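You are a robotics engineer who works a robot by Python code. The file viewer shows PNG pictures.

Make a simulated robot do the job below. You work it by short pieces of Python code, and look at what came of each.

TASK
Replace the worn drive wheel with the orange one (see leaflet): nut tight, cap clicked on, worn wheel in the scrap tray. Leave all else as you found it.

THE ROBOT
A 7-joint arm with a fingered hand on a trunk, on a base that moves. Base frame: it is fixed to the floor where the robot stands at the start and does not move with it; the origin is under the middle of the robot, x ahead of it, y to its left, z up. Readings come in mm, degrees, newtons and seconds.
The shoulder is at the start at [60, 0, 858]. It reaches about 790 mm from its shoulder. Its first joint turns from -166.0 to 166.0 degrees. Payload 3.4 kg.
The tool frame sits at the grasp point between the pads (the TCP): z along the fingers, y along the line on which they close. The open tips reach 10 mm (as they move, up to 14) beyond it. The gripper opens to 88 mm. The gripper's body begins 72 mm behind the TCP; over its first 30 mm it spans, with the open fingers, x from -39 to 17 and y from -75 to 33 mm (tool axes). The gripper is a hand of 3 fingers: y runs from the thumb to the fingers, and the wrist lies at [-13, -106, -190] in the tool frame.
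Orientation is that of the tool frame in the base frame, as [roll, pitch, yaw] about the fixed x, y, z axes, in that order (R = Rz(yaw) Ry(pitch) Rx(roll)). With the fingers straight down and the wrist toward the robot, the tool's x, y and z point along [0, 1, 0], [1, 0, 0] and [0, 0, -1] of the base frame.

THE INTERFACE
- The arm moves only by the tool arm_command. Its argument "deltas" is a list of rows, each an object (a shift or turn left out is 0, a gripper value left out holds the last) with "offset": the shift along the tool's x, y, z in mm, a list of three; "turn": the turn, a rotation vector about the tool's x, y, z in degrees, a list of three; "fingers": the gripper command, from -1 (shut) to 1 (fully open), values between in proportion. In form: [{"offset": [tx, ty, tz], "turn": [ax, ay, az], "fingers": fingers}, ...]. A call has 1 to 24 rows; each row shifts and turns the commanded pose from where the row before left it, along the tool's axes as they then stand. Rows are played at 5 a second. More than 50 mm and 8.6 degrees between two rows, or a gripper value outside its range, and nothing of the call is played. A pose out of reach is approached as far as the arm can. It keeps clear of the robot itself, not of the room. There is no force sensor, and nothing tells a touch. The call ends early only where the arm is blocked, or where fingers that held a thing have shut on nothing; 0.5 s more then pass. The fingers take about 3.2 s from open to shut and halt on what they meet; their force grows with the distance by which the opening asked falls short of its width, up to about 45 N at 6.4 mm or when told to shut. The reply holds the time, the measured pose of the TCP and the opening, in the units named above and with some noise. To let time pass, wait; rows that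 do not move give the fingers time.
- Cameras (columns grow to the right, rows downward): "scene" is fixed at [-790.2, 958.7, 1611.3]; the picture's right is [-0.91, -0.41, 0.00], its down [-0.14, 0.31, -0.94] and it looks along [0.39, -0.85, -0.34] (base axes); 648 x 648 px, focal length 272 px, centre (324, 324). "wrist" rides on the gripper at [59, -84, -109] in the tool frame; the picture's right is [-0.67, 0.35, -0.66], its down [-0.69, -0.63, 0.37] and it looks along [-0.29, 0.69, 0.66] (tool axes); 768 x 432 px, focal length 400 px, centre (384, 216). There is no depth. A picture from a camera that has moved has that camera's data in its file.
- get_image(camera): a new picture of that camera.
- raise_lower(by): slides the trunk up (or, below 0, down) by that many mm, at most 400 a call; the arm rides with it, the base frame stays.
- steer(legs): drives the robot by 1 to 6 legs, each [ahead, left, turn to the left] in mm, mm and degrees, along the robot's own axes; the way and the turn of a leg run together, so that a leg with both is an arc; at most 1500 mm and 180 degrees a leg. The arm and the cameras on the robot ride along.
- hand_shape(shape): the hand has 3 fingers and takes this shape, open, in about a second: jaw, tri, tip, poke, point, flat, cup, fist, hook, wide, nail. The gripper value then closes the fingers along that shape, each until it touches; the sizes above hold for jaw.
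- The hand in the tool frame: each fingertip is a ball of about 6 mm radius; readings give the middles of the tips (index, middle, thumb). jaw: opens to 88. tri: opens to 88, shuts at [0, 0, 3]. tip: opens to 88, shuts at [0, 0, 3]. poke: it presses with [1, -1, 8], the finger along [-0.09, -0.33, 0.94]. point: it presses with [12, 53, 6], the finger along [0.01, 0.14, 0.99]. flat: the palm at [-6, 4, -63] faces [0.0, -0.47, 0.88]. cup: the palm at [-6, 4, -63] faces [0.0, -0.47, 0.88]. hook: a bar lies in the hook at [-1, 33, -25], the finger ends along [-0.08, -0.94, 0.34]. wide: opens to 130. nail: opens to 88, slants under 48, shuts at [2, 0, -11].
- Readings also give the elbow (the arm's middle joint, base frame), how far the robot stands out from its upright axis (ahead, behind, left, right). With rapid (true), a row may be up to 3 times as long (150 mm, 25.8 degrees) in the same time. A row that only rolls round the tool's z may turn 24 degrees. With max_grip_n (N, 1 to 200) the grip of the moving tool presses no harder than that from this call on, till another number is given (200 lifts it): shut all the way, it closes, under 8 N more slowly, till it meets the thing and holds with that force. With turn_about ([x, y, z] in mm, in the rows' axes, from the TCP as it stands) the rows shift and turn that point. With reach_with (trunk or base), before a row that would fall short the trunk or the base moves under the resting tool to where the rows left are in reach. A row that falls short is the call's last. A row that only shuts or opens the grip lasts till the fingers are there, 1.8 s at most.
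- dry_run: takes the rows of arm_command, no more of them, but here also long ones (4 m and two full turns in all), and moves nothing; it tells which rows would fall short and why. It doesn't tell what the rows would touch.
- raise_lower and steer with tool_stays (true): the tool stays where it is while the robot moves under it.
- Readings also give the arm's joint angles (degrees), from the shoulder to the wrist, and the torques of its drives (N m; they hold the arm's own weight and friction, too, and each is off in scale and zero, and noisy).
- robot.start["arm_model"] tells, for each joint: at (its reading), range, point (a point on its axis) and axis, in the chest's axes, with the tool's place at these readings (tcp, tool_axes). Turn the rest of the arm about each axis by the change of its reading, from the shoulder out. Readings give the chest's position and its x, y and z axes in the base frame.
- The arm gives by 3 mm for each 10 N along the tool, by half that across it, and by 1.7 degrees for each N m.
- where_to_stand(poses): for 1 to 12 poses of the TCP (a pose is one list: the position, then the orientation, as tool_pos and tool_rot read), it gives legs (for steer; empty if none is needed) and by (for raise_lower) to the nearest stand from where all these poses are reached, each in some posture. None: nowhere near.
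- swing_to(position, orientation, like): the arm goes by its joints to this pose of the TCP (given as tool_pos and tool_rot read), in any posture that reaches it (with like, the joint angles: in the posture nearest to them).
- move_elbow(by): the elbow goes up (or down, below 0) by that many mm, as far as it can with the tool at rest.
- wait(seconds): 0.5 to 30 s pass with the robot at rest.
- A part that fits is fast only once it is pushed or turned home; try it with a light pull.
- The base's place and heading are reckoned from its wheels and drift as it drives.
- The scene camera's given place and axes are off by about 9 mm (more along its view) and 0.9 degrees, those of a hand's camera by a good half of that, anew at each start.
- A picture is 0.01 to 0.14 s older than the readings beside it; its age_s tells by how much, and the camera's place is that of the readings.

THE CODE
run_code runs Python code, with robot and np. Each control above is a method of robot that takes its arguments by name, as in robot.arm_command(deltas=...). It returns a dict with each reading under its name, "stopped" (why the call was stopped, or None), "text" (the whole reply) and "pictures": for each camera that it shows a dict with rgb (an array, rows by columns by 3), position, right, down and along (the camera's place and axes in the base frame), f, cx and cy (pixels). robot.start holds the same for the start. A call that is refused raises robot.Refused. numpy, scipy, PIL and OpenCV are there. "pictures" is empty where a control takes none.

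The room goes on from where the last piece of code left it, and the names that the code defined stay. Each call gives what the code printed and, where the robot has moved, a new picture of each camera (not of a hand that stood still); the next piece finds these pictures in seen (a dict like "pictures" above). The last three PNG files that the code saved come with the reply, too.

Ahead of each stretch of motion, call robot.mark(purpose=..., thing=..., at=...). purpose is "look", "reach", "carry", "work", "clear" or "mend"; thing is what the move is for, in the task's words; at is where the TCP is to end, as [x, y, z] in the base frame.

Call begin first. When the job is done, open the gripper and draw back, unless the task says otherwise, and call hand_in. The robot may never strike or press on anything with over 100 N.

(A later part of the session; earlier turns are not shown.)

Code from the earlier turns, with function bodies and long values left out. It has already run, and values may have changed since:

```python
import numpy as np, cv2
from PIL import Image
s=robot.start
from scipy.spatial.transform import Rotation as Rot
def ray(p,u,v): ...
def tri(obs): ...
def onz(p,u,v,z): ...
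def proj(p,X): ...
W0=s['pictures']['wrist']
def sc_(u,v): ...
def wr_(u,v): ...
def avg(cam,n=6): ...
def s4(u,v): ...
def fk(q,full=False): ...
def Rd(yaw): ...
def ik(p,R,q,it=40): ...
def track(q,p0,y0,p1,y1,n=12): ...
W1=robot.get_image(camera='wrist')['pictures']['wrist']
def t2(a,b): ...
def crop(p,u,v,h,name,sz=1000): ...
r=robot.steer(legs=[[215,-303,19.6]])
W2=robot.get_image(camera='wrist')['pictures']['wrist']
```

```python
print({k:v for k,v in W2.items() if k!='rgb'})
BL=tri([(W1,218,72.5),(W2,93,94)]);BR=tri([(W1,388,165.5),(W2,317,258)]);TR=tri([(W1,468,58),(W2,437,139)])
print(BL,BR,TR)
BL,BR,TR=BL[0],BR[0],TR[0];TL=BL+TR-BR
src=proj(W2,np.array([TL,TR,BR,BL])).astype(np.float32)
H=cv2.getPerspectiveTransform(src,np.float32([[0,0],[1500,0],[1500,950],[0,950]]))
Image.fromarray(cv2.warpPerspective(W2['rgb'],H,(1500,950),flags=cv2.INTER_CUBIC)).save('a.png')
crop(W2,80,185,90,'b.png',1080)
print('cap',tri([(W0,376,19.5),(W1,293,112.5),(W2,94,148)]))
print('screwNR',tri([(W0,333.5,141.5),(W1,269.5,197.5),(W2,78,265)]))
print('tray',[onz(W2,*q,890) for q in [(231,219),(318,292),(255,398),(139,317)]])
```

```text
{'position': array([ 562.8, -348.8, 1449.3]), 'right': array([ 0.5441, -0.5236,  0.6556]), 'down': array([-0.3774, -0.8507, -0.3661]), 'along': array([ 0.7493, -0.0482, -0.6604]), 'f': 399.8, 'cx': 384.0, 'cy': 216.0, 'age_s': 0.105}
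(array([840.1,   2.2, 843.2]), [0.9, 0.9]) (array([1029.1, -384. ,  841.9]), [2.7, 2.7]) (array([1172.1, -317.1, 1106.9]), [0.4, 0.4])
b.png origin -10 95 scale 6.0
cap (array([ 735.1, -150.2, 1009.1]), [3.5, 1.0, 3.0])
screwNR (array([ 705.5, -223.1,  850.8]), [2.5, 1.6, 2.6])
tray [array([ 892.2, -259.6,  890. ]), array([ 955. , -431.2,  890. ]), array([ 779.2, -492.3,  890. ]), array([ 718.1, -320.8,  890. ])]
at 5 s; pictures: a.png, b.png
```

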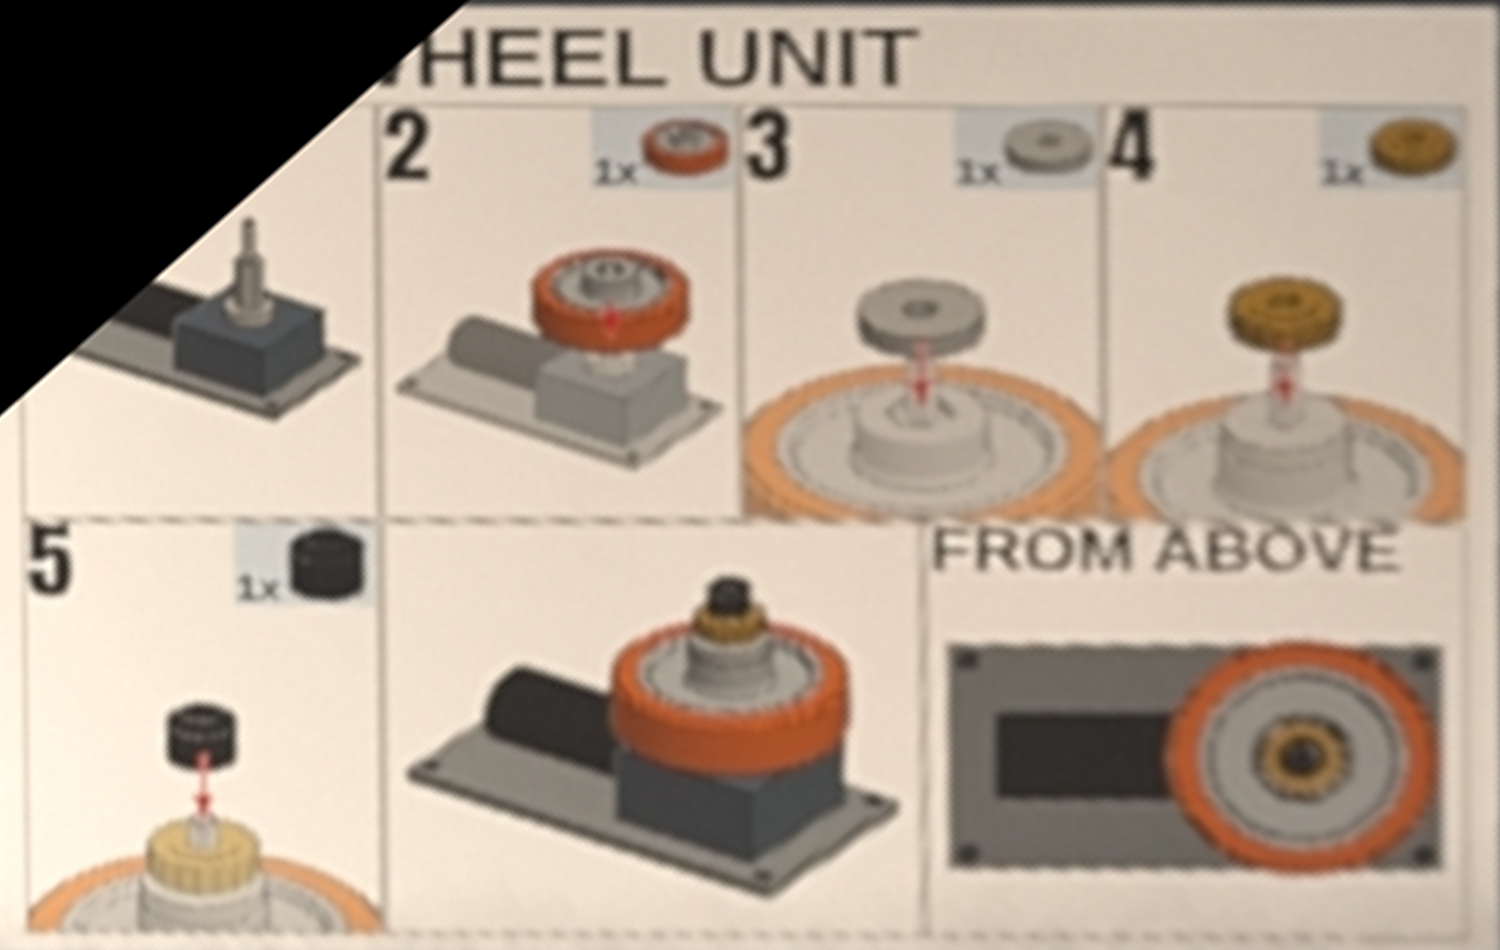

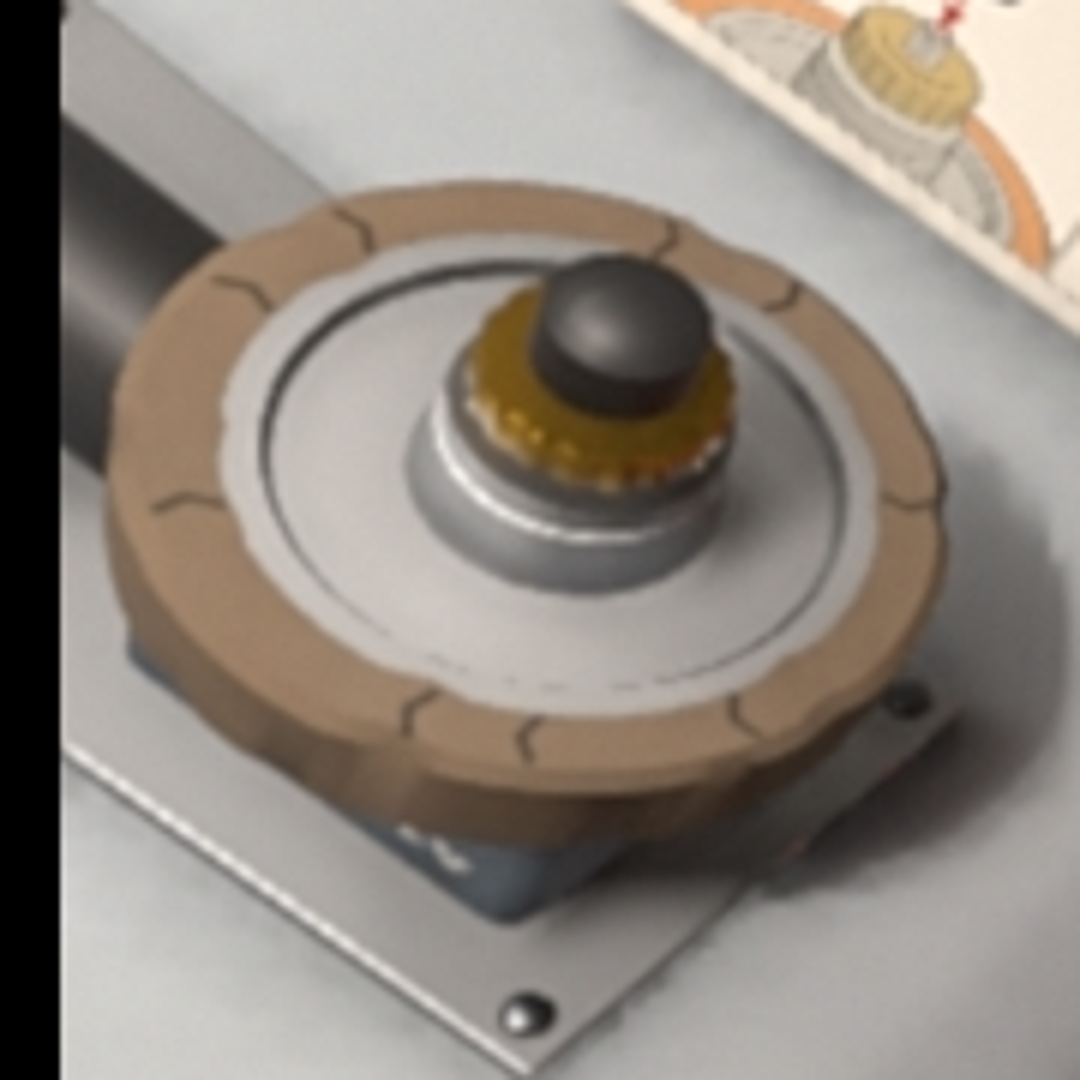

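```python
from scipy.spatial.transform import Slerp
def pose(r):return np.array(r['tool_pos'],float),Rot.from_euler('xyz',r['tool_rot'],degrees=True).as_matrix()
CP,CR=pose(r);CO=88.0;LAST=r
LOG=[];PICS={}
def yaw_of(R):return np.degrees(np.arctan2(R[1,1],R[0,1]))
def rows_from(ps,Rs,os):
    p,R=CP.copy(),CR.copy();rows=[]
    for pn,Rn,o in zip(ps,Rs,os):
        d={'offset':(R.T@(pn-p)).round(4).tolist(),'turn':np.degrees(Rot.from_matrix(R.T@Rn).as_rotvec()).round(4).tolist()}
        if o is not None:d['fingers']=float(np.clip(o/44-1,-1,1))
        rows.append(d);p,R=pn,Rn
    return rows
def path(pts,R1=None,op=None,step=35,blend=40,rspan=(0,1),ease=True):
    P=[CP.copy()]+[np.array(p,float) for p in pts];D=[P[0]]
    for i in range(1,len(P)-1):
        a,b,c=P[i-1],P[i],P[i+1];l1=np.linalg.norm(b-a);l2=np.linalg.norm(c-b);k=min(blend,l1/2,l2/2)
        u=b+(a-b)/l1*k;w=b+(c-b)/l2*k
        D+=[(1-t)**2*u+2*t*(1-t)*b+t*t*w for t in np.linspace(0,1,12)]
    D.append(P[-1]);D=np.array(D);L=np.r_[0,np.cumsum(np.linalg.norm(np.diff(D,axis=0),axis=1))]
    R1=CR if R1 is None else R1
    rv=Rot.from_matrix(CR.T@R1).as_rotvec();ang=np.degrees(np.linalg.norm(rv))
    n=int(np.ceil(max(L[-1]/step,ang/7.5/(rspan[1]-rspan[0]),1)))
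    w=np.ones(n)
    if ease and n>=3:w=np.r_[0.35,0.7,np.ones(n-2),0.7,0.35]
    sfr=np.cumsum(w)/w.sum()
    ps=[np.array([np.interp(a*L[-1],L,D[:,j]) for j in range(3)]) for a in sfr]
    Rs=[CR@Rot.from_rotvec(rv*np.clip((a-rspan[0])/(rspan[1]-rspan[0]),0,1)).as_matrix() for a in sfr]
    return ps,Rs,[op]*len(ps)
def brief(r):
    p,R=pose(r)
    print('t',r['time'],'pos',r['tool_pos'],'rot',r['tool_rot'],'err',(p-CP).round(1),np.degrees(Rot.from_matrix(R@CR.T).as_rotvec()).round(1),'open',r['opening'],'stopped',r['stopped'])
    print('   tips',r['fingertips'],'q',r['joint angles'],'tau',r['joint torques'])
def play(ps,Rs,os,quiet=False,**kw):
    global CP,CR,LAST
    for i in range(0,len(ps),24):
        rows=rows_from(ps[i:i+24],Rs[i:i+24],os[i:i+24])
        r=robot.arm_command(deltas=rows,**kw);LAST=r
        CP,CR=ps[i:i+24][-1].copy(),Rs[i:i+24][-1].copy()
        LOG.append((CP.copy(),CR.copy(),{k:v for k,v in r.items() if k!='pictures'}))
        if r['stopped']:
            print('STOPPED',r['text']);break
    if not quiet:brief(r)
    return r
def go(pts,yaw=None,op=None,step=35,blend=40,rspan=(0,1),ease=True,R=None,quiet=False,**kw):
    if yaw is not None:R=Rd(yaw)
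    return play(*path(pts,R,op,step,blend,rspan,ease),quiet=quiet,**kw)
def snap(name):
    p=dict(robot.get_image(camera='wrist')['pictures']['wrist']);p['r']={k:v for k,v in LAST.items() if k!='pictures'};p['CP']=CP.copy();p['CR']=CR.copy();PICS[name]=p;return p
snap('w2')
robot.mark(purpose='reach',thing='cap',at=[735,-152,1005])
r=go([[690,-215,1185]],yaw=35,op=56)
print(r['pictures'].keys())
W3=snap('w3')
```

```text
t 8.3 pos [693.4, -215.9, 1185.3] rot [-180.0, 0.2, 124.7] err [ 3.4 -0.9  0.3] [-0.2 -0.1 -0.3] open 57.1 stopped None
   tips [[4.8, 33.9, 3.1], [-8.9, 33.9, 3.9], [0.0, -35.5, 2.3]] q [22.9, -9.7, -3.8, 95.8, 25.5, 67.3, -47.3] tau [0.49, -5.11, 0.08, -6.0, 0.36, -0.26, 0.07]
dict_keys([])
at 8 s; pictures: scene, wrist
```

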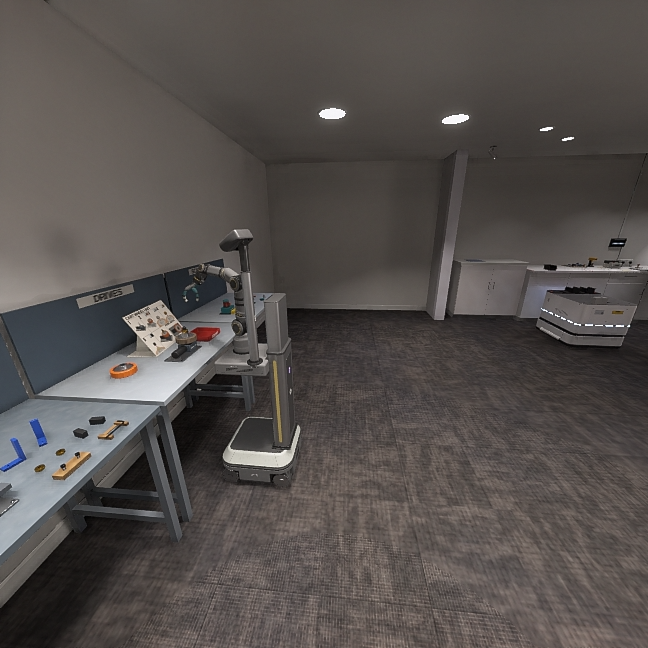

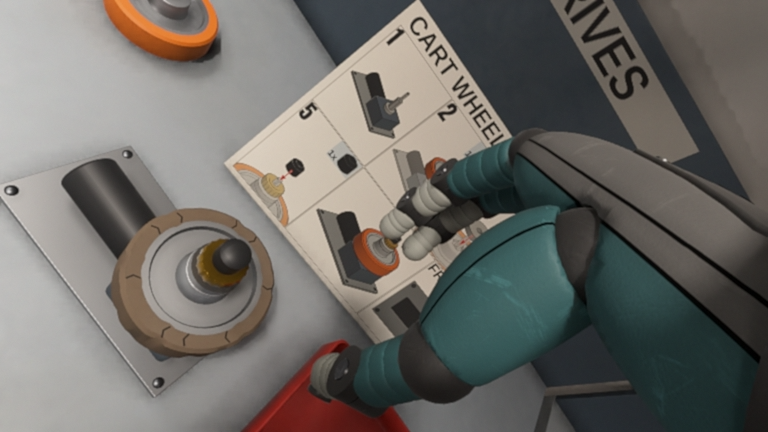

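```python
print(r['text'])
print('cap',tri([(W2,94,148),(W3,235,255)]))
print('screwNR',tri([(W2,78,265),(W3,158,383)]))
print('BL',tri([(W2,93,94),(W3,224,163)]))
crop(W3,195,282,90,'b.png',1080)
crop(W3,380,100,45,'a.png',900)
for n,p in PICS.items():
    tp,tR=pose(p['r']);C=np.array([p['right'],p['down'],p['along']]).T
    print(n,(tR.T@(p['position']-tp)).round(2),(tR.T@C).T.round(4).tolist())
```

```text
time: 8.3
tool_pos: [693.4, -215.9, 1185.3]
tool_rot: [-180.0, 0.2, 124.7]
opening: 57.1
shape: jaw
fingertips: [[4.8, 33.9, 3.1], [-8.9, 33.9, 3.9], [0.0, -35.5, 2.3]]
joint angles: [22.9, -9.7, -3.8, 95.8, 25.5, 67.3, -47.3]
joint torques: [0.49, -5.11, 0.08, -6.0, 0.36, -0.26, 0.07]
elbow: [308.7, -243.0, 1317.0]
joints allow a turn about the tool's z of: [130.0, -70.0]
trunk travel left (down, up): [-531.0, 59.0]
robot x, y, heading: [262.9, -259.5, 18.3]
stands out: [483.0, 271.0, 275.0, 273.0]
chest position: [261.1, -259.0, 1057.2]
chest axes: [[0.948, 0.3184, 0.0005], [-0.3184, 0.948, -0.0003], [-0.0006, 0.0002, 1.0]]
cap (array([ 734.7, -152.9, 1006.4]), [0.9, 0.9])
screwNR (array([ 704.5, -225.1,  847.3]), [1.2, 1.2])
BL (array([848.7,  12.8, 823.6]), [0.2, 0.2])
b.png origin 105 192 scale 6.0
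a.png origin 335 55 scale 10.0
w2 [  57.26  -83.29 -110.1 ] [[-0.6698, 0.3487, -0.6556], [-0.6859, -0.629, 0.3661], [-0.2847, 0.6948, 0.6604]]
w3 [  59.82  -85.54 -110.21] [[-0.6709, 0.3498, -0.6539], [-0.6853, -0.6291, 0.3667], [-0.2831, 0.6942, 0.6618]]
at 8 s; pictures: b.png, a.png
```

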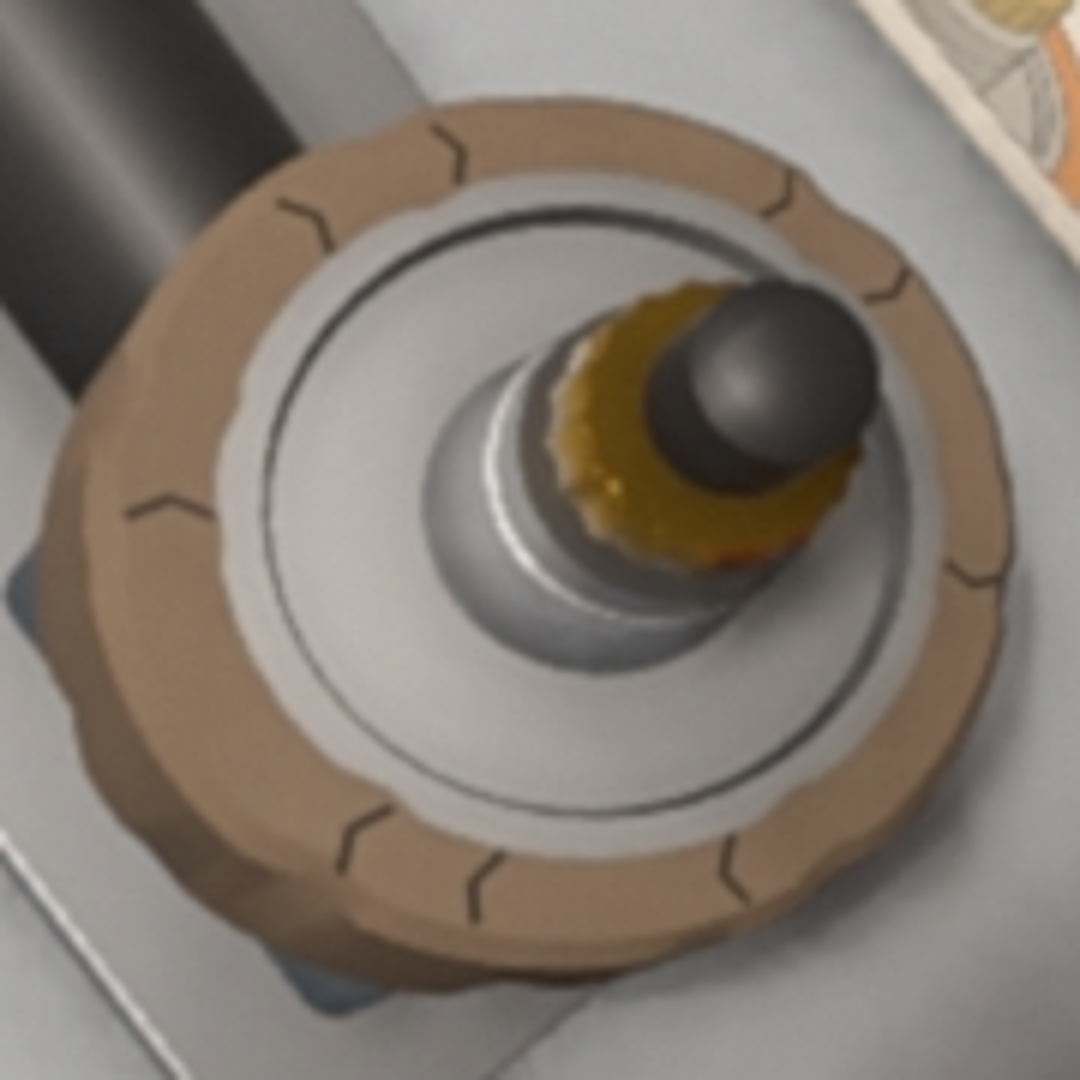

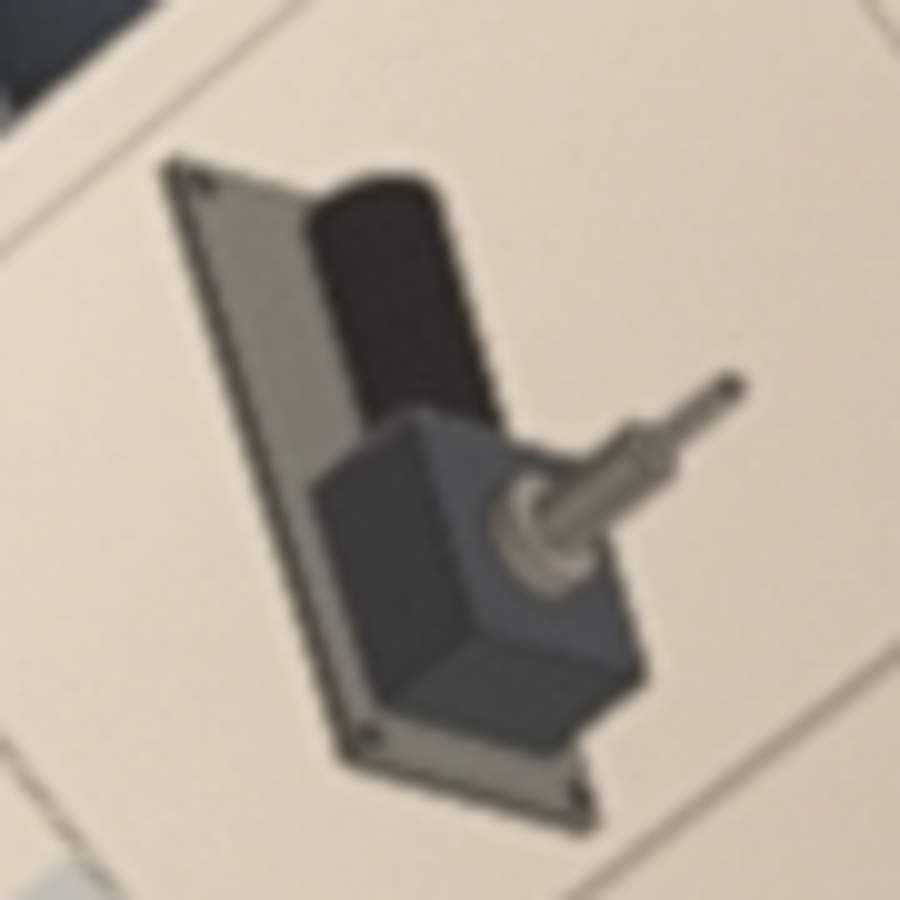

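```python
r=go([[730,-155,1090],[733,-151,1050]],yaw=15,op=50,step=30)
W4=snap('w4')
print(W0['position'],W1['position'],W0['along'],W1['along'])
for n,p in PICS.items():
    tp,tR=pose(p['r']);C=np.array([p['right'],p['down'],p['along']]).T
    print(n,(tR.T@(p['position']-tp)).round(2),(p['CR'].T@(p['position']-p['CP'])).round(2),(p['CR'].T@C).T.round(4).tolist())
Image.fromarray(W4['rgb']).resize((1536,864),Image.BICUBIC).save('b.png')
```

```text
t 10.3 pos [733.6, -147.8, 1050.3] rot [-180.0, 0.0, 105.3] err [0.6 3.2 0.3] [-0.   0.   0.3] open 49.3 stopped None
   tips [[4.9, 31.1, 3.3], [-8.8, 31.2, 2.2], [-0.3, -30.7, 2.6]] q [19.4, -3.4, 9.8, 114.5, 8.0, 32.4, -11.5] tau [0.7, -7.18, -0.03, -5.79, 0.1, -0.49, 0.04]
[ 255.9 -178.5 1249.2] [ 255.9 -178.5 1448.7] [ 0.6939 -0.2856 -0.661 ] [ 0.6945 -0.284  -0.6611]
w2 [  57.26  -83.29 -110.1 ] [  57.26  -83.29 -110.1 ] [[-0.6698, 0.3487, -0.6556], [-0.6859, -0.629, 0.3661], [-0.2847, 0.6948, 0.6604]]
w3 [  59.82  -85.54 -110.21] [  57.96  -82.96 -110.3 ] [[-0.6705, 0.3463, -0.6562], [-0.6833, -0.6326, 0.3643], [-0.2891, 0.6927, 0.6608]]
w4 [  58.76  -83.66 -108.8 ] [  61.26  -82.56 -109.1 ] [[-0.6693, 0.3526, -0.6541], [-0.6879, -0.6268, 0.366], [-0.2809, 0.6949, 0.662]]
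at 10 s; pictures: scene, wrist, b.png
```

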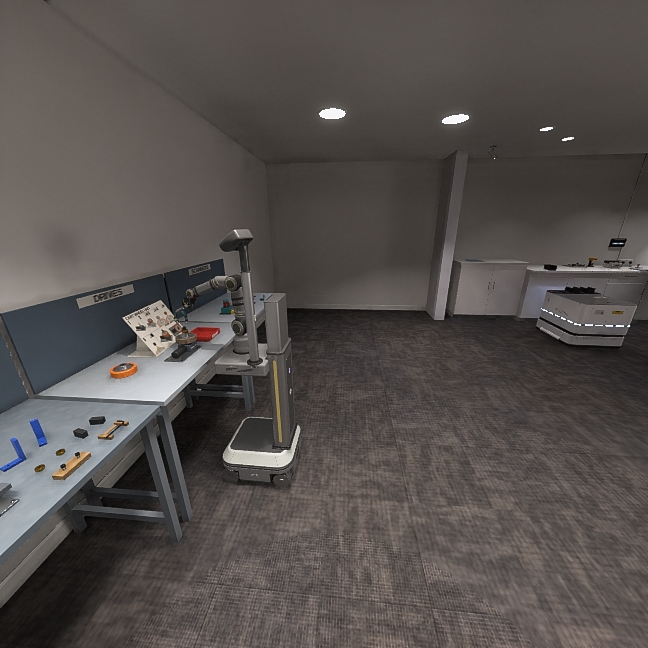

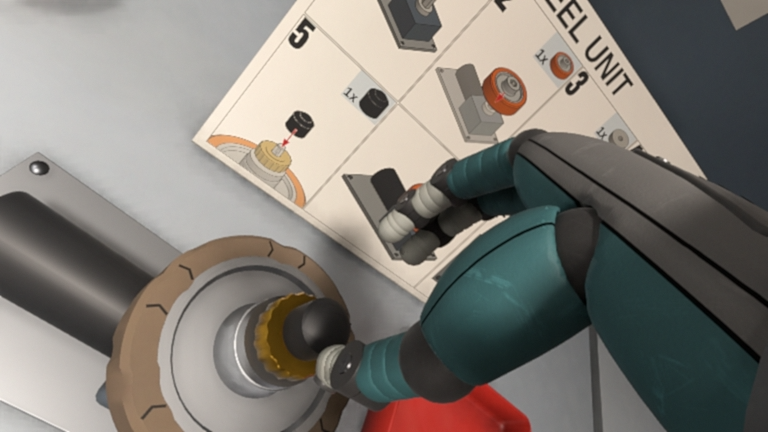

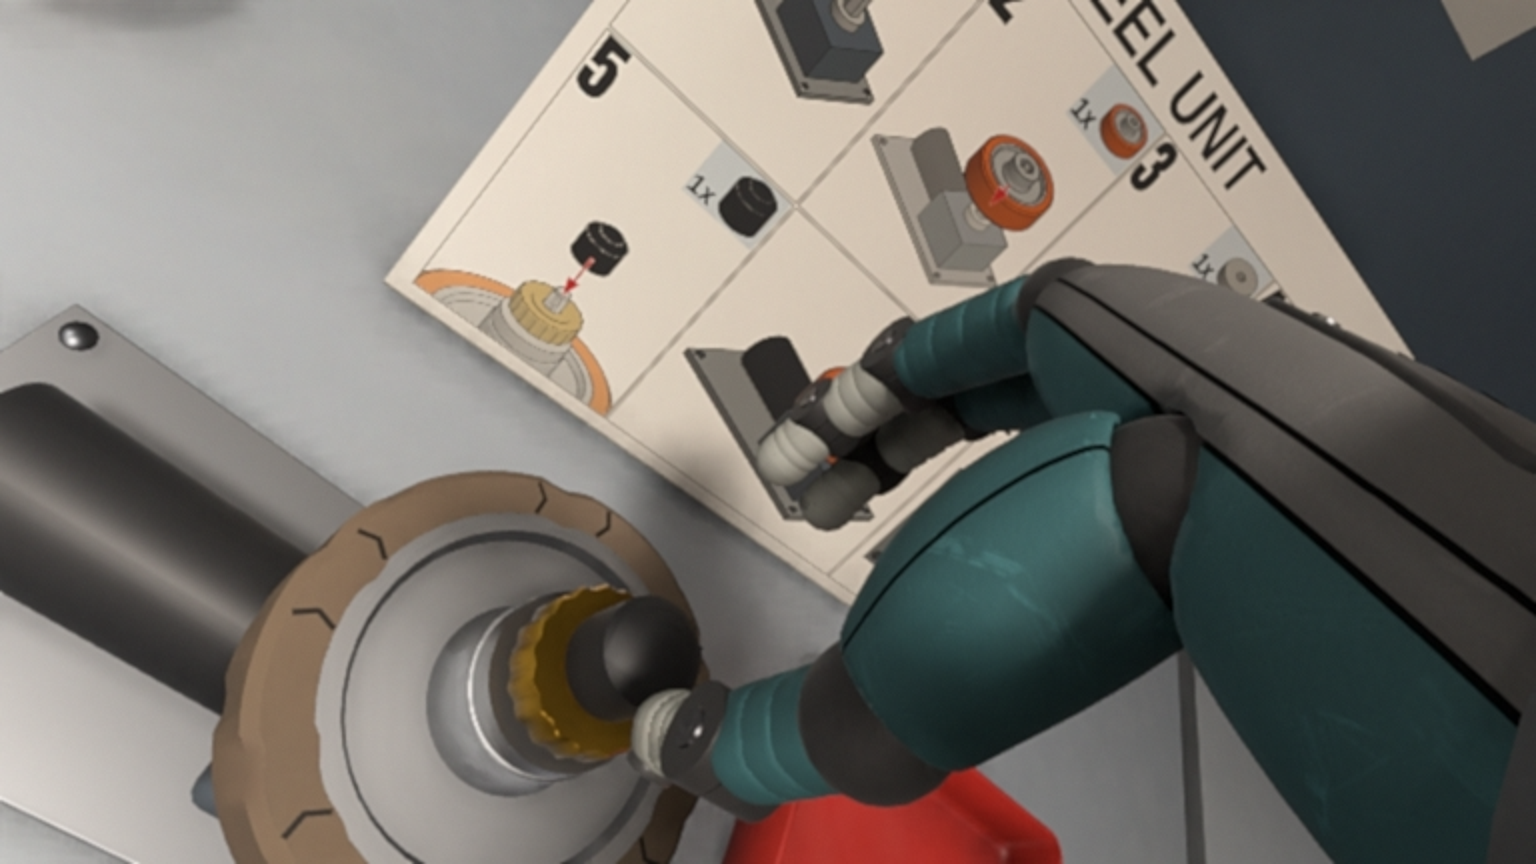

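```python
from scipy.optimize import least_squares
def camR(p):
    C=np.array([p['right'],p['down'],p['along']]).T;U,_,V=np.linalg.svd(C);return U@V
W0['r']={k:v for k,v in s.items() if k!='pictures'}
CT=np.array([58.9,-84.2,-109.5])
CM=Rot.from_matrix([pose(p['r'])[1].T@camR(p) for p in [W0]+list(PICS.values())]).mean().as_matrix()
def toolcam(ct=None,cm=None):
    ct=CT if ct is None else ct;cm=CM if cm is None else cm
    return dict(position=ct,right=cm[:,0],down=cm[:,1],along=cm[:,2],f=399.8,cx=384.,cy=216.)
def overlay(p,u,v,h,curves,name,sz=1000,cols=None):
    u=int(round(u));v=int(round(v));k=sz/2/h
    im=np.array(Image.fromarray(p['rgb']).crop((u-h,v-h,u+h,v+h)).resize((sz,sz),Image.BICUBIC))
    for i,c in enumerate(curves):
        c=(np.atleast_2d(c)-[u-h,v-h])*k-0.5
        for q in c:cv2.circle(im,(int(round(q[0]*16)),int(round(q[1]*16))),20,(cols[i] if cols else (0,255,0)),-1,cv2.LINE_AA,4)
    Image.fromarray(im).save(name);print(name,'origin',u-h,v-h,'scale',k)
def ballc(cam,X,rad,n=40):
    d=np.array(X,float)-cam['position'];d/=np.linalg.norm(d);a=np.cross(d,[1,0.3,0.1]);a/=np.linalg.norm(a);b=np.cross(d,a);t=np.linspace(0,2*np.pi,n,endpoint=False)[:,None]
    return proj(cam,X+rad*(a*np.cos(t)+b*np.sin(t)))
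tc=toolcam()
overlay(W4,370,300,105,[ballc(tc,np.array(x),6) for x in W4['r']['fingertips']],'a.png',1260)
overlay(W3,370,300,105,[ballc(tc,np.array(x),6) for x in W3['r']['fingertips']],'b.png',1260)
```

```text
a.png origin 265 195 scale 6.0
b.png origin 265 195 scale 6.0
at 10 s; pictures: a.png, b.png
```

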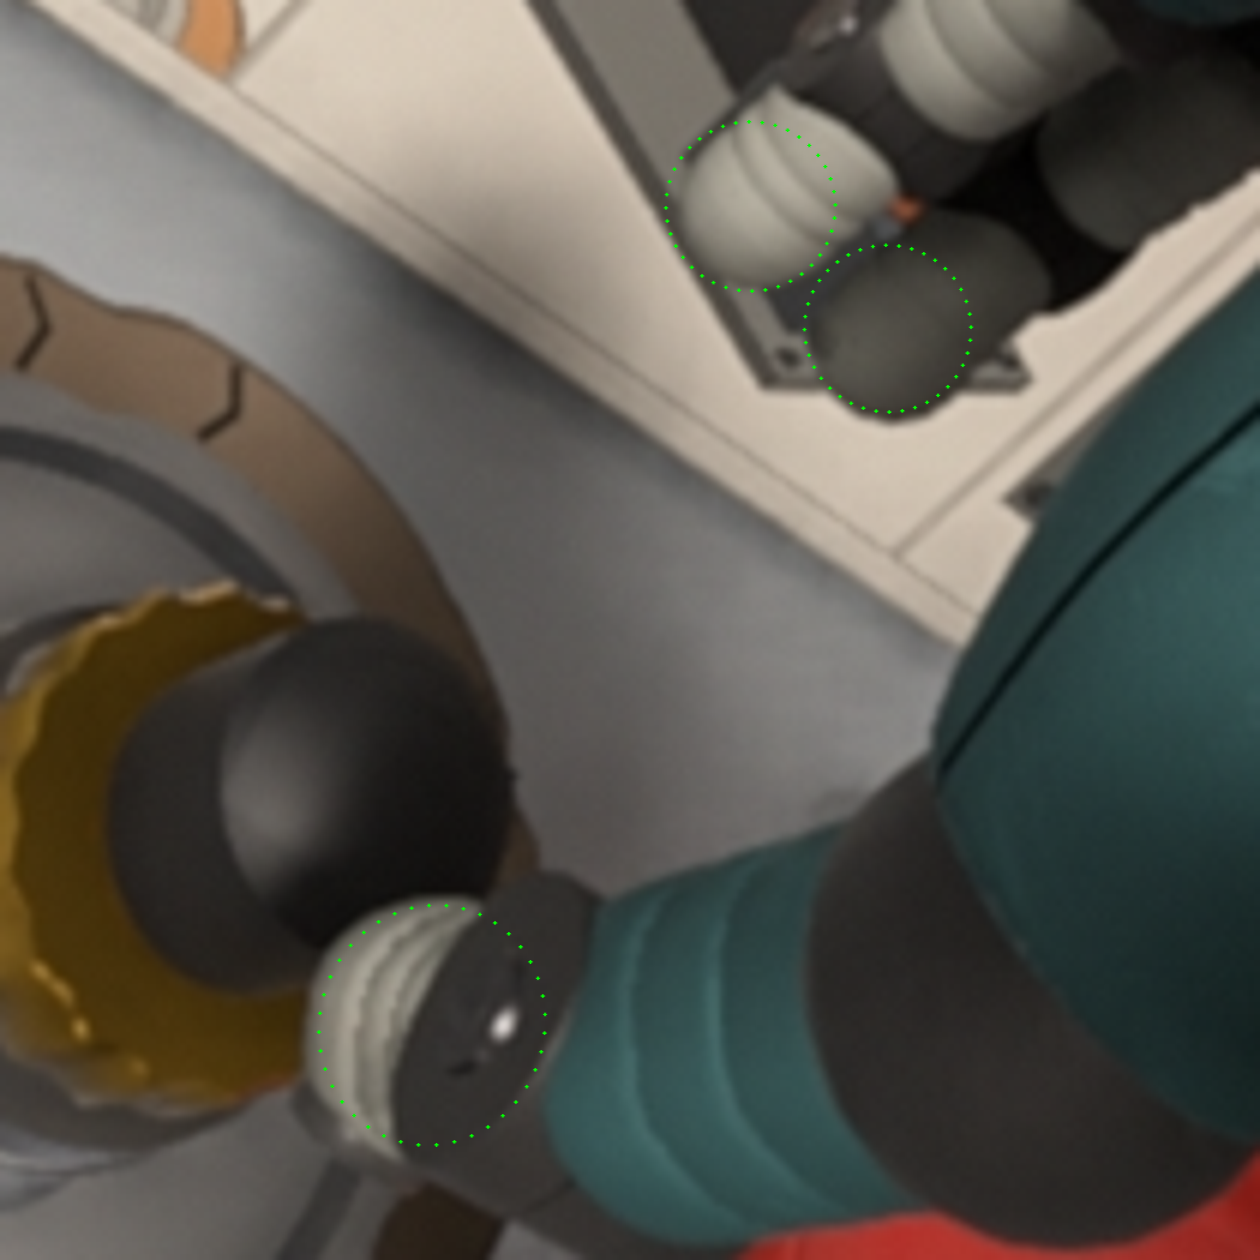

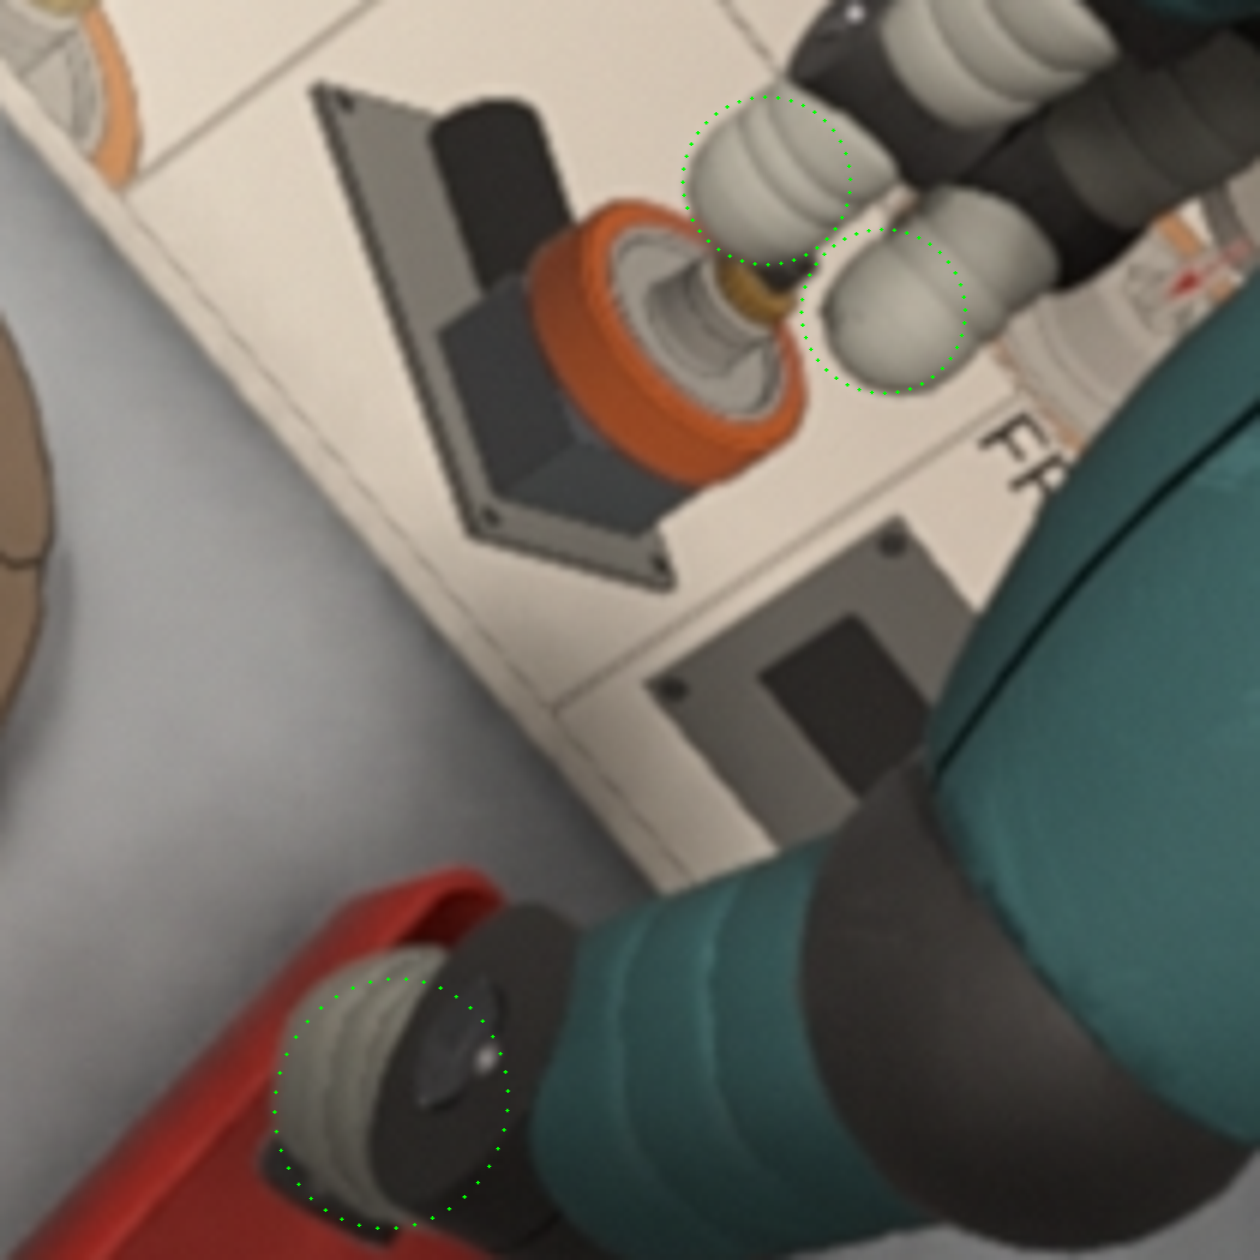

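```python
PICS['w0']=W0;PICS['w1']=W1
def gray(p):return cv2.cvtColor(p['rgb'],cv2.COLOR_RGB2GRAY)
HAND=np.zeros((432,768),np.uint8)
cv2.fillPoly(HAND,[np.int32([[345,240],[385,190],[440,150],[520,120],[650,140],[768,195],[768,432],[275,432],[300,350],[330,290]])],255)
# leaflet reference texture from w2 (+ w3), coordinates in 0.75 px/mm-ish
Wd,Hd=600,420
Href=cv2.getPerspectiveTransform(np.float32([[0,0],[Wd,0],[Wd,Hd],[0,Hd]]),np.float32([proj(W2,TL),[437,139],[317,258],[93,94]]))
def rect(p,H):
    g=cv2.warpPerspective(gray(p).astype(np.float32),H,(Wd,Hd),flags=cv2.INTER_CUBIC|cv2.WARP_INVERSE_MAP)
    m=cv2.warpPerspective(255-HAND,H,(Wd,Hd),flags=cv2.INTER_NEAREST|cv2.WARP_INVERSE_MAP)
    return cv2.GaussianBlur(g,(0,0),1.0),cv2.erode(m,np.ones((41,41),np.uint8),borderValue=0)
G2,M2=rect(W2,Href)
FE=cv2.goodFeaturesToTrack(G2,70,0.02,22,mask=M2,blockSize=9)[:,0].astype(int)
sift=cv2.SIFT_create(contrastThreshold=0.01)
def hp(H,x):return cv2.perspectiveTransform(np.float64(x).reshape(-1,1,2),H)[:,0]
LEAF=np.array([TL,TR,BR,BL])
def leafobs(p):
    H=cv2.getPerspectiveTransform(np.float32([[0,0],[Wd,0],[Wd,Hd],[0,Hd]]),np.float32(proj(p,LEAF)))
    out={}
    for it,sr in enumerate((22,6,3,3)):
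        g,m=rect(p,H);gp=cv2.copyMakeBorder(g,50,50,50,50,cv2.BORDER_REPLICATE);a=[];b=[];ids=[]
        for i,(x,y) in enumerate(FE):
            if not m[y,x]:continue
            T=G2[y-14:y+15,x-14:x+15];Sx=gp[y+50-14-sr:y+50+15+sr,x+50-14-sr:x+50+15+sr]
            c=cv2.matchTemplate(Sx,T,cv2.TM_CCOEFF_NORMED);j,k=np.unravel_index(c.argmax(),c.shape)
            if c.max()<0.85 or min(j,k)==0 or max(j,k)==2*sr:continue
            dx=0.5*(c[j,k-1]-c[j,k+1])/(c[j,k-1]-2*c[j,k]+c[j,k+1]);dy=0.5*(c[j-1,k]-c[j+1,k])/(c[j-1,k]-2*c[j,k]+c[j+1,k])
            a.append((x,y));b.append((x+k-sr+dx,y+j-sr+dy));ids.append(i)
        if len(a)==0:return {}
        im=hp(H,b);ok=np.ones(len(a),bool)
        if len(a)>=8:
            H2,inl=cv2.findHomography(np.float64(a),im,cv2.RANSAC,1.5)
            if H2 is not None:H=H2;ok=inl[:,0]>0
        else:
            sh=np.median(np.array(b)-np.array(a),0);H=H@np.array([[1,0,sh[0]],[0,1,sh[1]],[0,0,1]])
        out={'L%d'%i:q+0.5 for i,q,o in zip(ids,im,ok) if o}
    return out
OBS={n:leafobs(p) for n,p in PICS.items()}
print({n:len(o) for n,o in OBS.items()})
for k,q in zip('ABCDEFGHI',[(171,499),(318,212),(462,155),(789,198),(897,291),(975,582),(725,872),(473,886),(350,831)]):OBS['w3']['k'+k]=np.array(q)/6+[105,192]
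for k,q in zip('ABCDEFGHI',[(186,495),(252,283),(361,224),(674,238),(793,299),(912,507),(734,716),(522,738),(408,713)]):OBS['w2']['k'+k]=np.array(q)/6+[-10,95]
for k,q in zip('ABCDE',[(305,815),(320,610),(379,540),(545,498),(609,524)]):OBS['w4']['k'+k]=np.array(q)/2
OBS['w2'].update(sNR=np.array([526,1015])/6+[-10,95]);OBS['w3'].update(sNR=np.array([158.5,383.5]),sFL=np.array([127.5,155]),sNL=np.array([12,190.5]));OBS['w4'].update(sFL=np.array([39.5,167.7]))
OBS['w0'].update(sNR=np.array([333.5,141.7]),sFL=np.array([217,1.7]),sNL=np.array([187.3,46.5]));OBS['w1'].update(sNR=np.array([269.5,197.7]),sFL=np.array([171.3,89.5]),sNL=np.array([144.8,133.3]))
def corr(p,m,d=None,b=None):
    C=camR(p);pos=np.array(p['position'],float)+C@m[:3];C=C@Rot.from_rotvec(np.radians(m[3:6])).as_matrix()
    if d is not None:pos=pos+d[:3];C=Rot.from_rotvec(np.radians(d[3:])).as_matrix()@C
    if b is not None:
        B=Rot.from_euler('z',b[2],degrees=True).as_matrix();pos=B@pos+[b[0],b[1],0];C=B@C
    q=dict(p);q.update(position=pos,right=C[:,0],down=C[:,1],along=C[:,2],f=p['f']*(1+m[6]/100));return q
TIPOBS=[((4.9,31.1,2.9),np.array([757,208])/6+[265,195]),((-8.8,31.2,2.7),np.array([893,337])/6+[265,195]),((4.8,33.9,3.0),np.array([769,183])/6+[265,195]),((-8.9,33.9,3.2),np.array([902,313])/6+[265,195])]
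def BA(sp=0.4,sr=0.06,sf=0.3,verbose=True):
    global MC,PTS,CAMS,DV
    names=list(OBS);ids=[i for i in sorted({k for o in OBS.values() for k in o}) if sum(i in OBS[n] for n in names)>=2]
    X0=np.array([tri([(PICS[n],*OBS[n][i]) for n in names if i in OBS[n]])[0] for i in ids])
    idx={n:[j for j,i in enumerate(ids) if i in OBS[n]] for n in names};uv={n:np.array([OBS[n][ids[j]] for j in idx[n]]).reshape(-1,2) for n in names}
    wt={n:np.array([1/0.2 if ids[j][0]=='L' else 1/0.4 for j in idx[n]]).reshape(-1,1) for n in names}
    nv=len(names)
    def un(x):return x[:7],x[7:10],x[10:10+6*nv].reshape(nv,6),x[10+6*nv:].reshape(-1,3)
    def f(x):
        m,b,d,X=un(x);res=[m/[2.5,2.5,5,.35,.35,.35,sf],b/[10,10,1],(d/[sp,sp,sp,sr,sr,sr]).ravel()]
        c=corr(tc,m);res+=[(proj(c,np.array(t))-q)/1.2 for t,q in TIPOBS]
        for k,n in enumerate(names):
            c=corr(PICS[n],m,d[k],b if n in('w0','w1') else None);res.append(((proj(c,X[idx[n]])-uv[n])*wt[n]).ravel())
        return np.concatenate(res)
    sol=least_squares(f,np.r_[np.zeros(10+6*nv),X0.ravel()],loss='soft_l1',f_scale=2,x_scale='jac',max_nfev=30)
    m,b,d,X=un(sol.x);MC=m;PTS=dict(zip(ids,X));DV=dict(zip(names,d))
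    CAMS={n:corr(PICS[n],m,d[k],b if n in('w0','w1') else None) for k,n in enumerate(names)}
    if verbose:
        sd=np.sqrt(np.diag(np.linalg.pinv(sol.jac.T@sol.jac)))
        print('mount',m.round(2),'+-',sd[:7].round(2),'base',b.round(2))
        for k,n in enumerate(names):print(n,d[k].round(2),'rms',np.sqrt(np.mean((proj(CAMS[n],X[idx[n]])-uv[n])**2)).round(2),len(idx[n]))
        print({i:x.round(1).tolist() for i,x in PTS.items() if i[0]!='L'})
BA()
```

```text
{'w2': 70, 'w3': 24, 'w4': 28, 'w0': 20, 'w1': 58}
mount [ 0.7   1.03  2.8   0.38 -0.35 -0.13 -0.07] +- [0.43 0.57 2.44 0.17 0.11 0.19 0.24] base [ 2.13 -2.6  -0.28]
w2 [-0.32  0.01  0.03  0.03  0.04  0.01] rms 0.07 79
w3 [ 0.71 -0.   -0.33 -0.02 -0.01 -0.06] rms 0.15 36
w4 [-0.24 -0.01  0.18 -0.04 -0.    0.05] rms 0.07 34
w0 [-0.07  0.02 -0.05 -0.03  0.    0.05] rms 0.07 23
w1 [ 0.08 -0.02  0.15  0.06 -0.03 -0.05] rms 0.09 61
{'kA': [679.2, -141.2, 955.4], 'kB': [704.0, -106.9, 956.7], 'kC': [723.9, -100.2, 956.3], 'kD': [769.4, -113.9, 955.4], 'kE': [782.8, -131.2, 954.6], 'kF': [781.4, -178.6, 952.9], 'kG': [732.1, -207.5, 954.6], 'kH': [701.6, -198.4, 953.4], 'kI': [690.2, -186.8, 950.7], 'sFL': [727.4, 11.4, 856.1], 'sNL': [631.0, -23.1, 856.5], 'sNR': [702.6, -223.7, 855.8]}
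at 10 s; pictures: none, as the robot has not moved
```

```python
def circ(c,rad,n=90,a0=0,a1=360):
    t=np.radians(np.linspace(a0,a1,n));return np.array(c,float)+rad*np.c_[np.cos(t),np.sin(t),0*t]
def onzs(p,uv,z):
    uv=np.atleast_2d(uv);d=p['along']+np.outer((uv[:,0]-p['cx'])/p['f'],p['right'])+np.outer((uv[:,1]-p['cy'])/p['f'],p['down'])
    return p['position']+d*((z-p['position'][2])/d[:,2])[:,None]
c4=lambda L:np.array(L)/6+[265,195];c3=lambda L:np.array(L)/6+[105,192];c2=lambda L:np.array(L)/6+[-10,95];h4=lambda L:np.array(L)/2
ED={'capbot':[('w4',c4([(108,820),(125,720),(130,910),(180,970),(250,995)])),('w3',c3([(645,400),(660,450),(700,487),(740,493),(655,362)])),('w2',c2([(532,355),(560,398),(620,417),(680,400)]))],
'captop':[('w4',c4([(220,790),(235,700),(360,617),(440,645),(250,885),(320,945)])),('w3',c3([(690,365),(780,280),(840,300),(878,370),(860,430),(720,435)])),('w2',c2([(545,300),(620,253),(690,278),(712,325),(630,380),(570,355)]))],
'ring':[('w4',h4([(342,720),(351,660),(380,600),(440,545),(500,530),(560,538),(360,800),(400,855)])),('w3',c3([(264,510),(330,320),(570,205),(330,700),(580,817),(800,715),(912,520)])),('w2',c2([(258,440),(330,315),(500,256),(846,490),(790,625),(320,590)]))],
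'hubbot':[('w4',h4([(427,705),(440,650),(440,760),(480,791),(515,797)])),('w3',c3([(421,500),(450,410),(450,595),(520,655),(600,673),(680,652)])),('w2',c2([(405,465),(440,540),(510,583),(590,594),(670,570)]))],
'nuttop':[('w4',h4([(530,680),(540,630),(570,597),(605,587),(545,730),(590,757)])),('w3',c3([(563,430),(590,345),(690,282),(600,520),(700,570),(800,550),(862,460)])),('w2',c2([(470,360),(520,290),(735,395),(690,460),(600,475),(500,425)]))],
'hubtop':[('w4',h4([(470,690),(480,645),(480,735),(510,768)])),('w3',c3([(488,470),(510,385),(510,545),(570,603),(640,622)])),('w2',c2([(436,430),(470,495),(540,533),(600,538)]))],
'washtop':[('w4',h4([(489,685),(500,635),(500,730),(530,762)])),('w3',c3([(519,450),(540,370),(540,525),(600,585),(670,603)])),('w2',c2([(449,400),(480,470),(550,508),(620,513)]))]}
def fitstack(ED,x0=(733,-152),z0=980):
    ks=list(ED)
    def f(x):
        return np.concatenate([np.linalg.norm(onzs(CAMS[n],uv,x[2+2*i])[:,:2]-x[:2],axis=1)-x[3+2*i] for i,k in enumerate(ks) for n,uv in ED[k]])
    so=least_squares(f,np.r_[x0,np.tile([z0,20],len(ks))]);print('axis',so.x[:2].round(2),'rms',np.sqrt(np.mean(so.fun**2)).round(2))
    o={k:so.x[2+2*i:4+2*i].round(1) for i,k in enumerate(ks)};print(o);return so.x[:2],o
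AXY,ST=fitstack(ED)
overlay(W4,270,340,90,[proj(CAMS['w4'],circ([*AXY,z],rr,60)) for z,rr in ST.values()],'a.png',1080)
print('leaf BL',tri([(CAMS['w2'],93,94),(CAMS['w3'],224,163),(CAMS['w4'],192.5,139.5),(CAMS['w1'],218,72.5)]))
print('plate',tri([(CAMS['w2'],*c2((530,1075))),(CAMS['w3'],154,397),(CAMS['w0'],336,149.5),(CAMS['w1'],272,204)]),tri([(CAMS['w3'],130,146),(CAMS['w4'],38.5,152),(CAMS['w1'],169,84)]))
```

```text
axis [ 731.83 -153.54] rms 0.57
{'capbot': array([998.3,  11.7]), 'captop': array([1013.9,   11.9]), 'ring': array([954.5,  43.8]), 'hubbot': array([950.6,  23.8]), 'nuttop': array([992.5,  19. ]), 'hubtop': array([969.5,  21.3]), 'washtop': array([977.6,  20.3])}
a.png origin 180 250 scale 6.0
leaf BL (array([830.8,  -1.6, 855.5]), [0.9, 0.6, 0.7, 0.4])
plate (array([ 697.9, -234.1,  852.7]), [0.6, 0.5, 0.4, 0.3]) (array([731.8,  21.2, 856.6]), [0.4, 0.5, 0.4])
at 10 s; pictures: a.png
```

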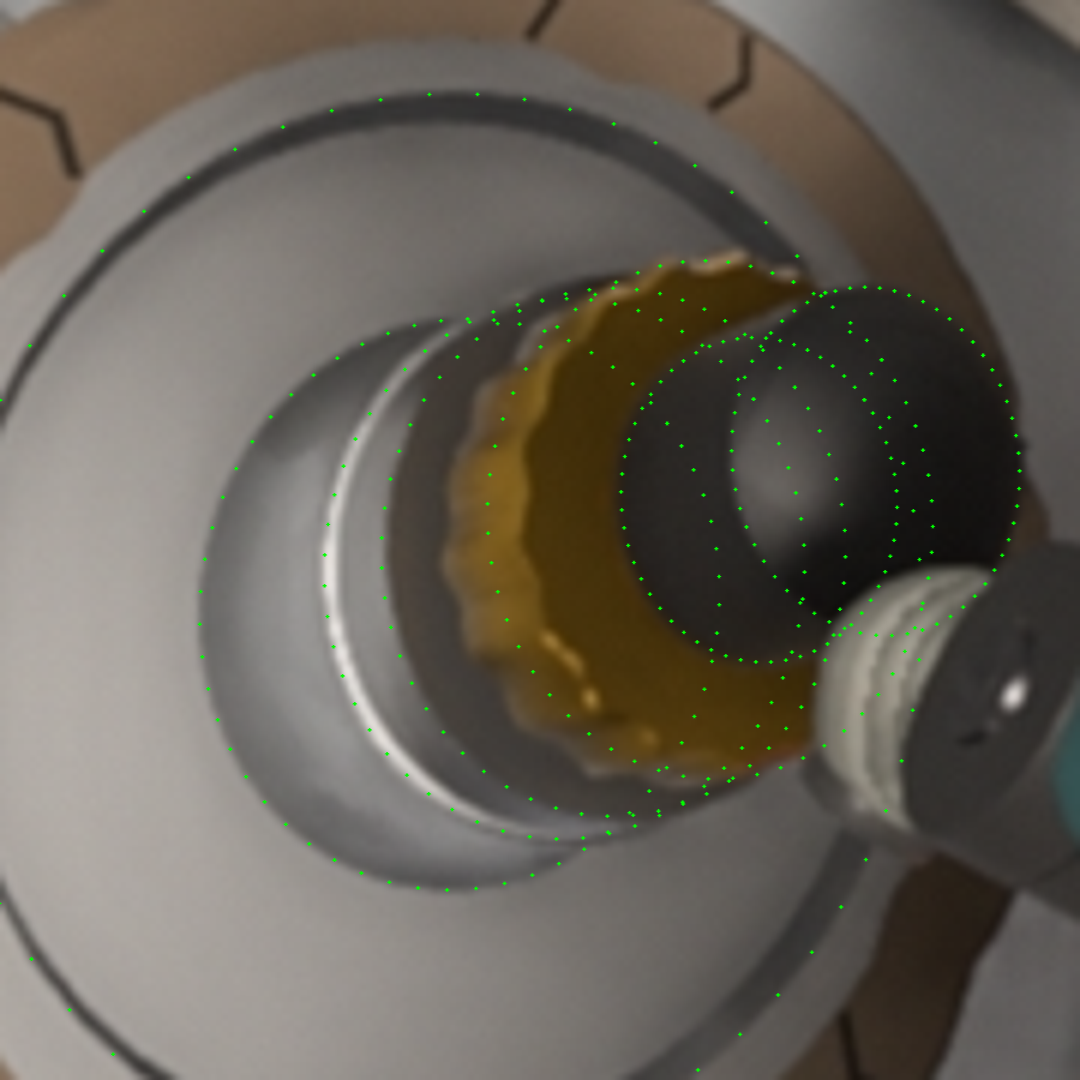

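```python
def act(p):
    R=camR(p)@CM.T;return p['position']-R@CT,R
def cam(p):return corr(p,MC)
def look(name):
    global BIAS
    p=snap(name);a,R=act(p);BIAS=a-CP
    print(name,'act',a.round(1),'bias',BIAS.round(1),'rot err',np.degrees(Rot.from_matrix(R@CR.T).as_rotvec()).round(2),'axis in tool',(R.T@(np.r_[AXY,a[2]]-a)).round(1)[:2])
    return p
GX=np.array([-1.8,0,0])
def tcp_for(xy,z,yaw,g=None):
    g=GX if g is None else np.array(g,float)
    return np.r_[xy,z]-Rd(yaw)@g
BIAS=act(W4)[0]-CP;print(BIAS)
r=go([tcp_for(AXY,1030,15)-BIAS,tcp_for(AXY,1009,15)-BIAS],yaw=15,op=42,step=12)
W5=look('w5')
overlay(W5,345,295,90,[proj(cam(W5),circ([*AXY,z],rr,60)) for z,rr in [ST['capbot'],ST['captop'],ST['hubbot'],ST['ring']]],'a.png',1080)
```

```text
[ 1.04109095  3.18156228 -0.49545296]
t 11.9 pos [731.3, -155.7, 1009.4] rot [-180.0, 0.0, 104.8] err [ 1.  -0.7 -0.1] [-0.   0.  -0.2] open 40.3 stopped None
   tips [[5.3, 27.3, 3.3], [-9.1, 27.5, 3.6], [0.3, -26.6, 2.6]] q [19.4, -1.4, 9.1, 119.8, 9.6, 25.1, -13.8] tau [0.35, -6.6, 0.21, -5.27, 0.0, -0.48, 0.13]
w5 act [ 733.8 -155.3 1012.1] bias [ 3.4 -0.3  2.7] rot err [-0.01 -0.08 -0.13] axis in tool [ 2.1 -1.4]
a.png origin 255 205 scale 6.0
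at 12 s; pictures: scene, wrist, a.png
```

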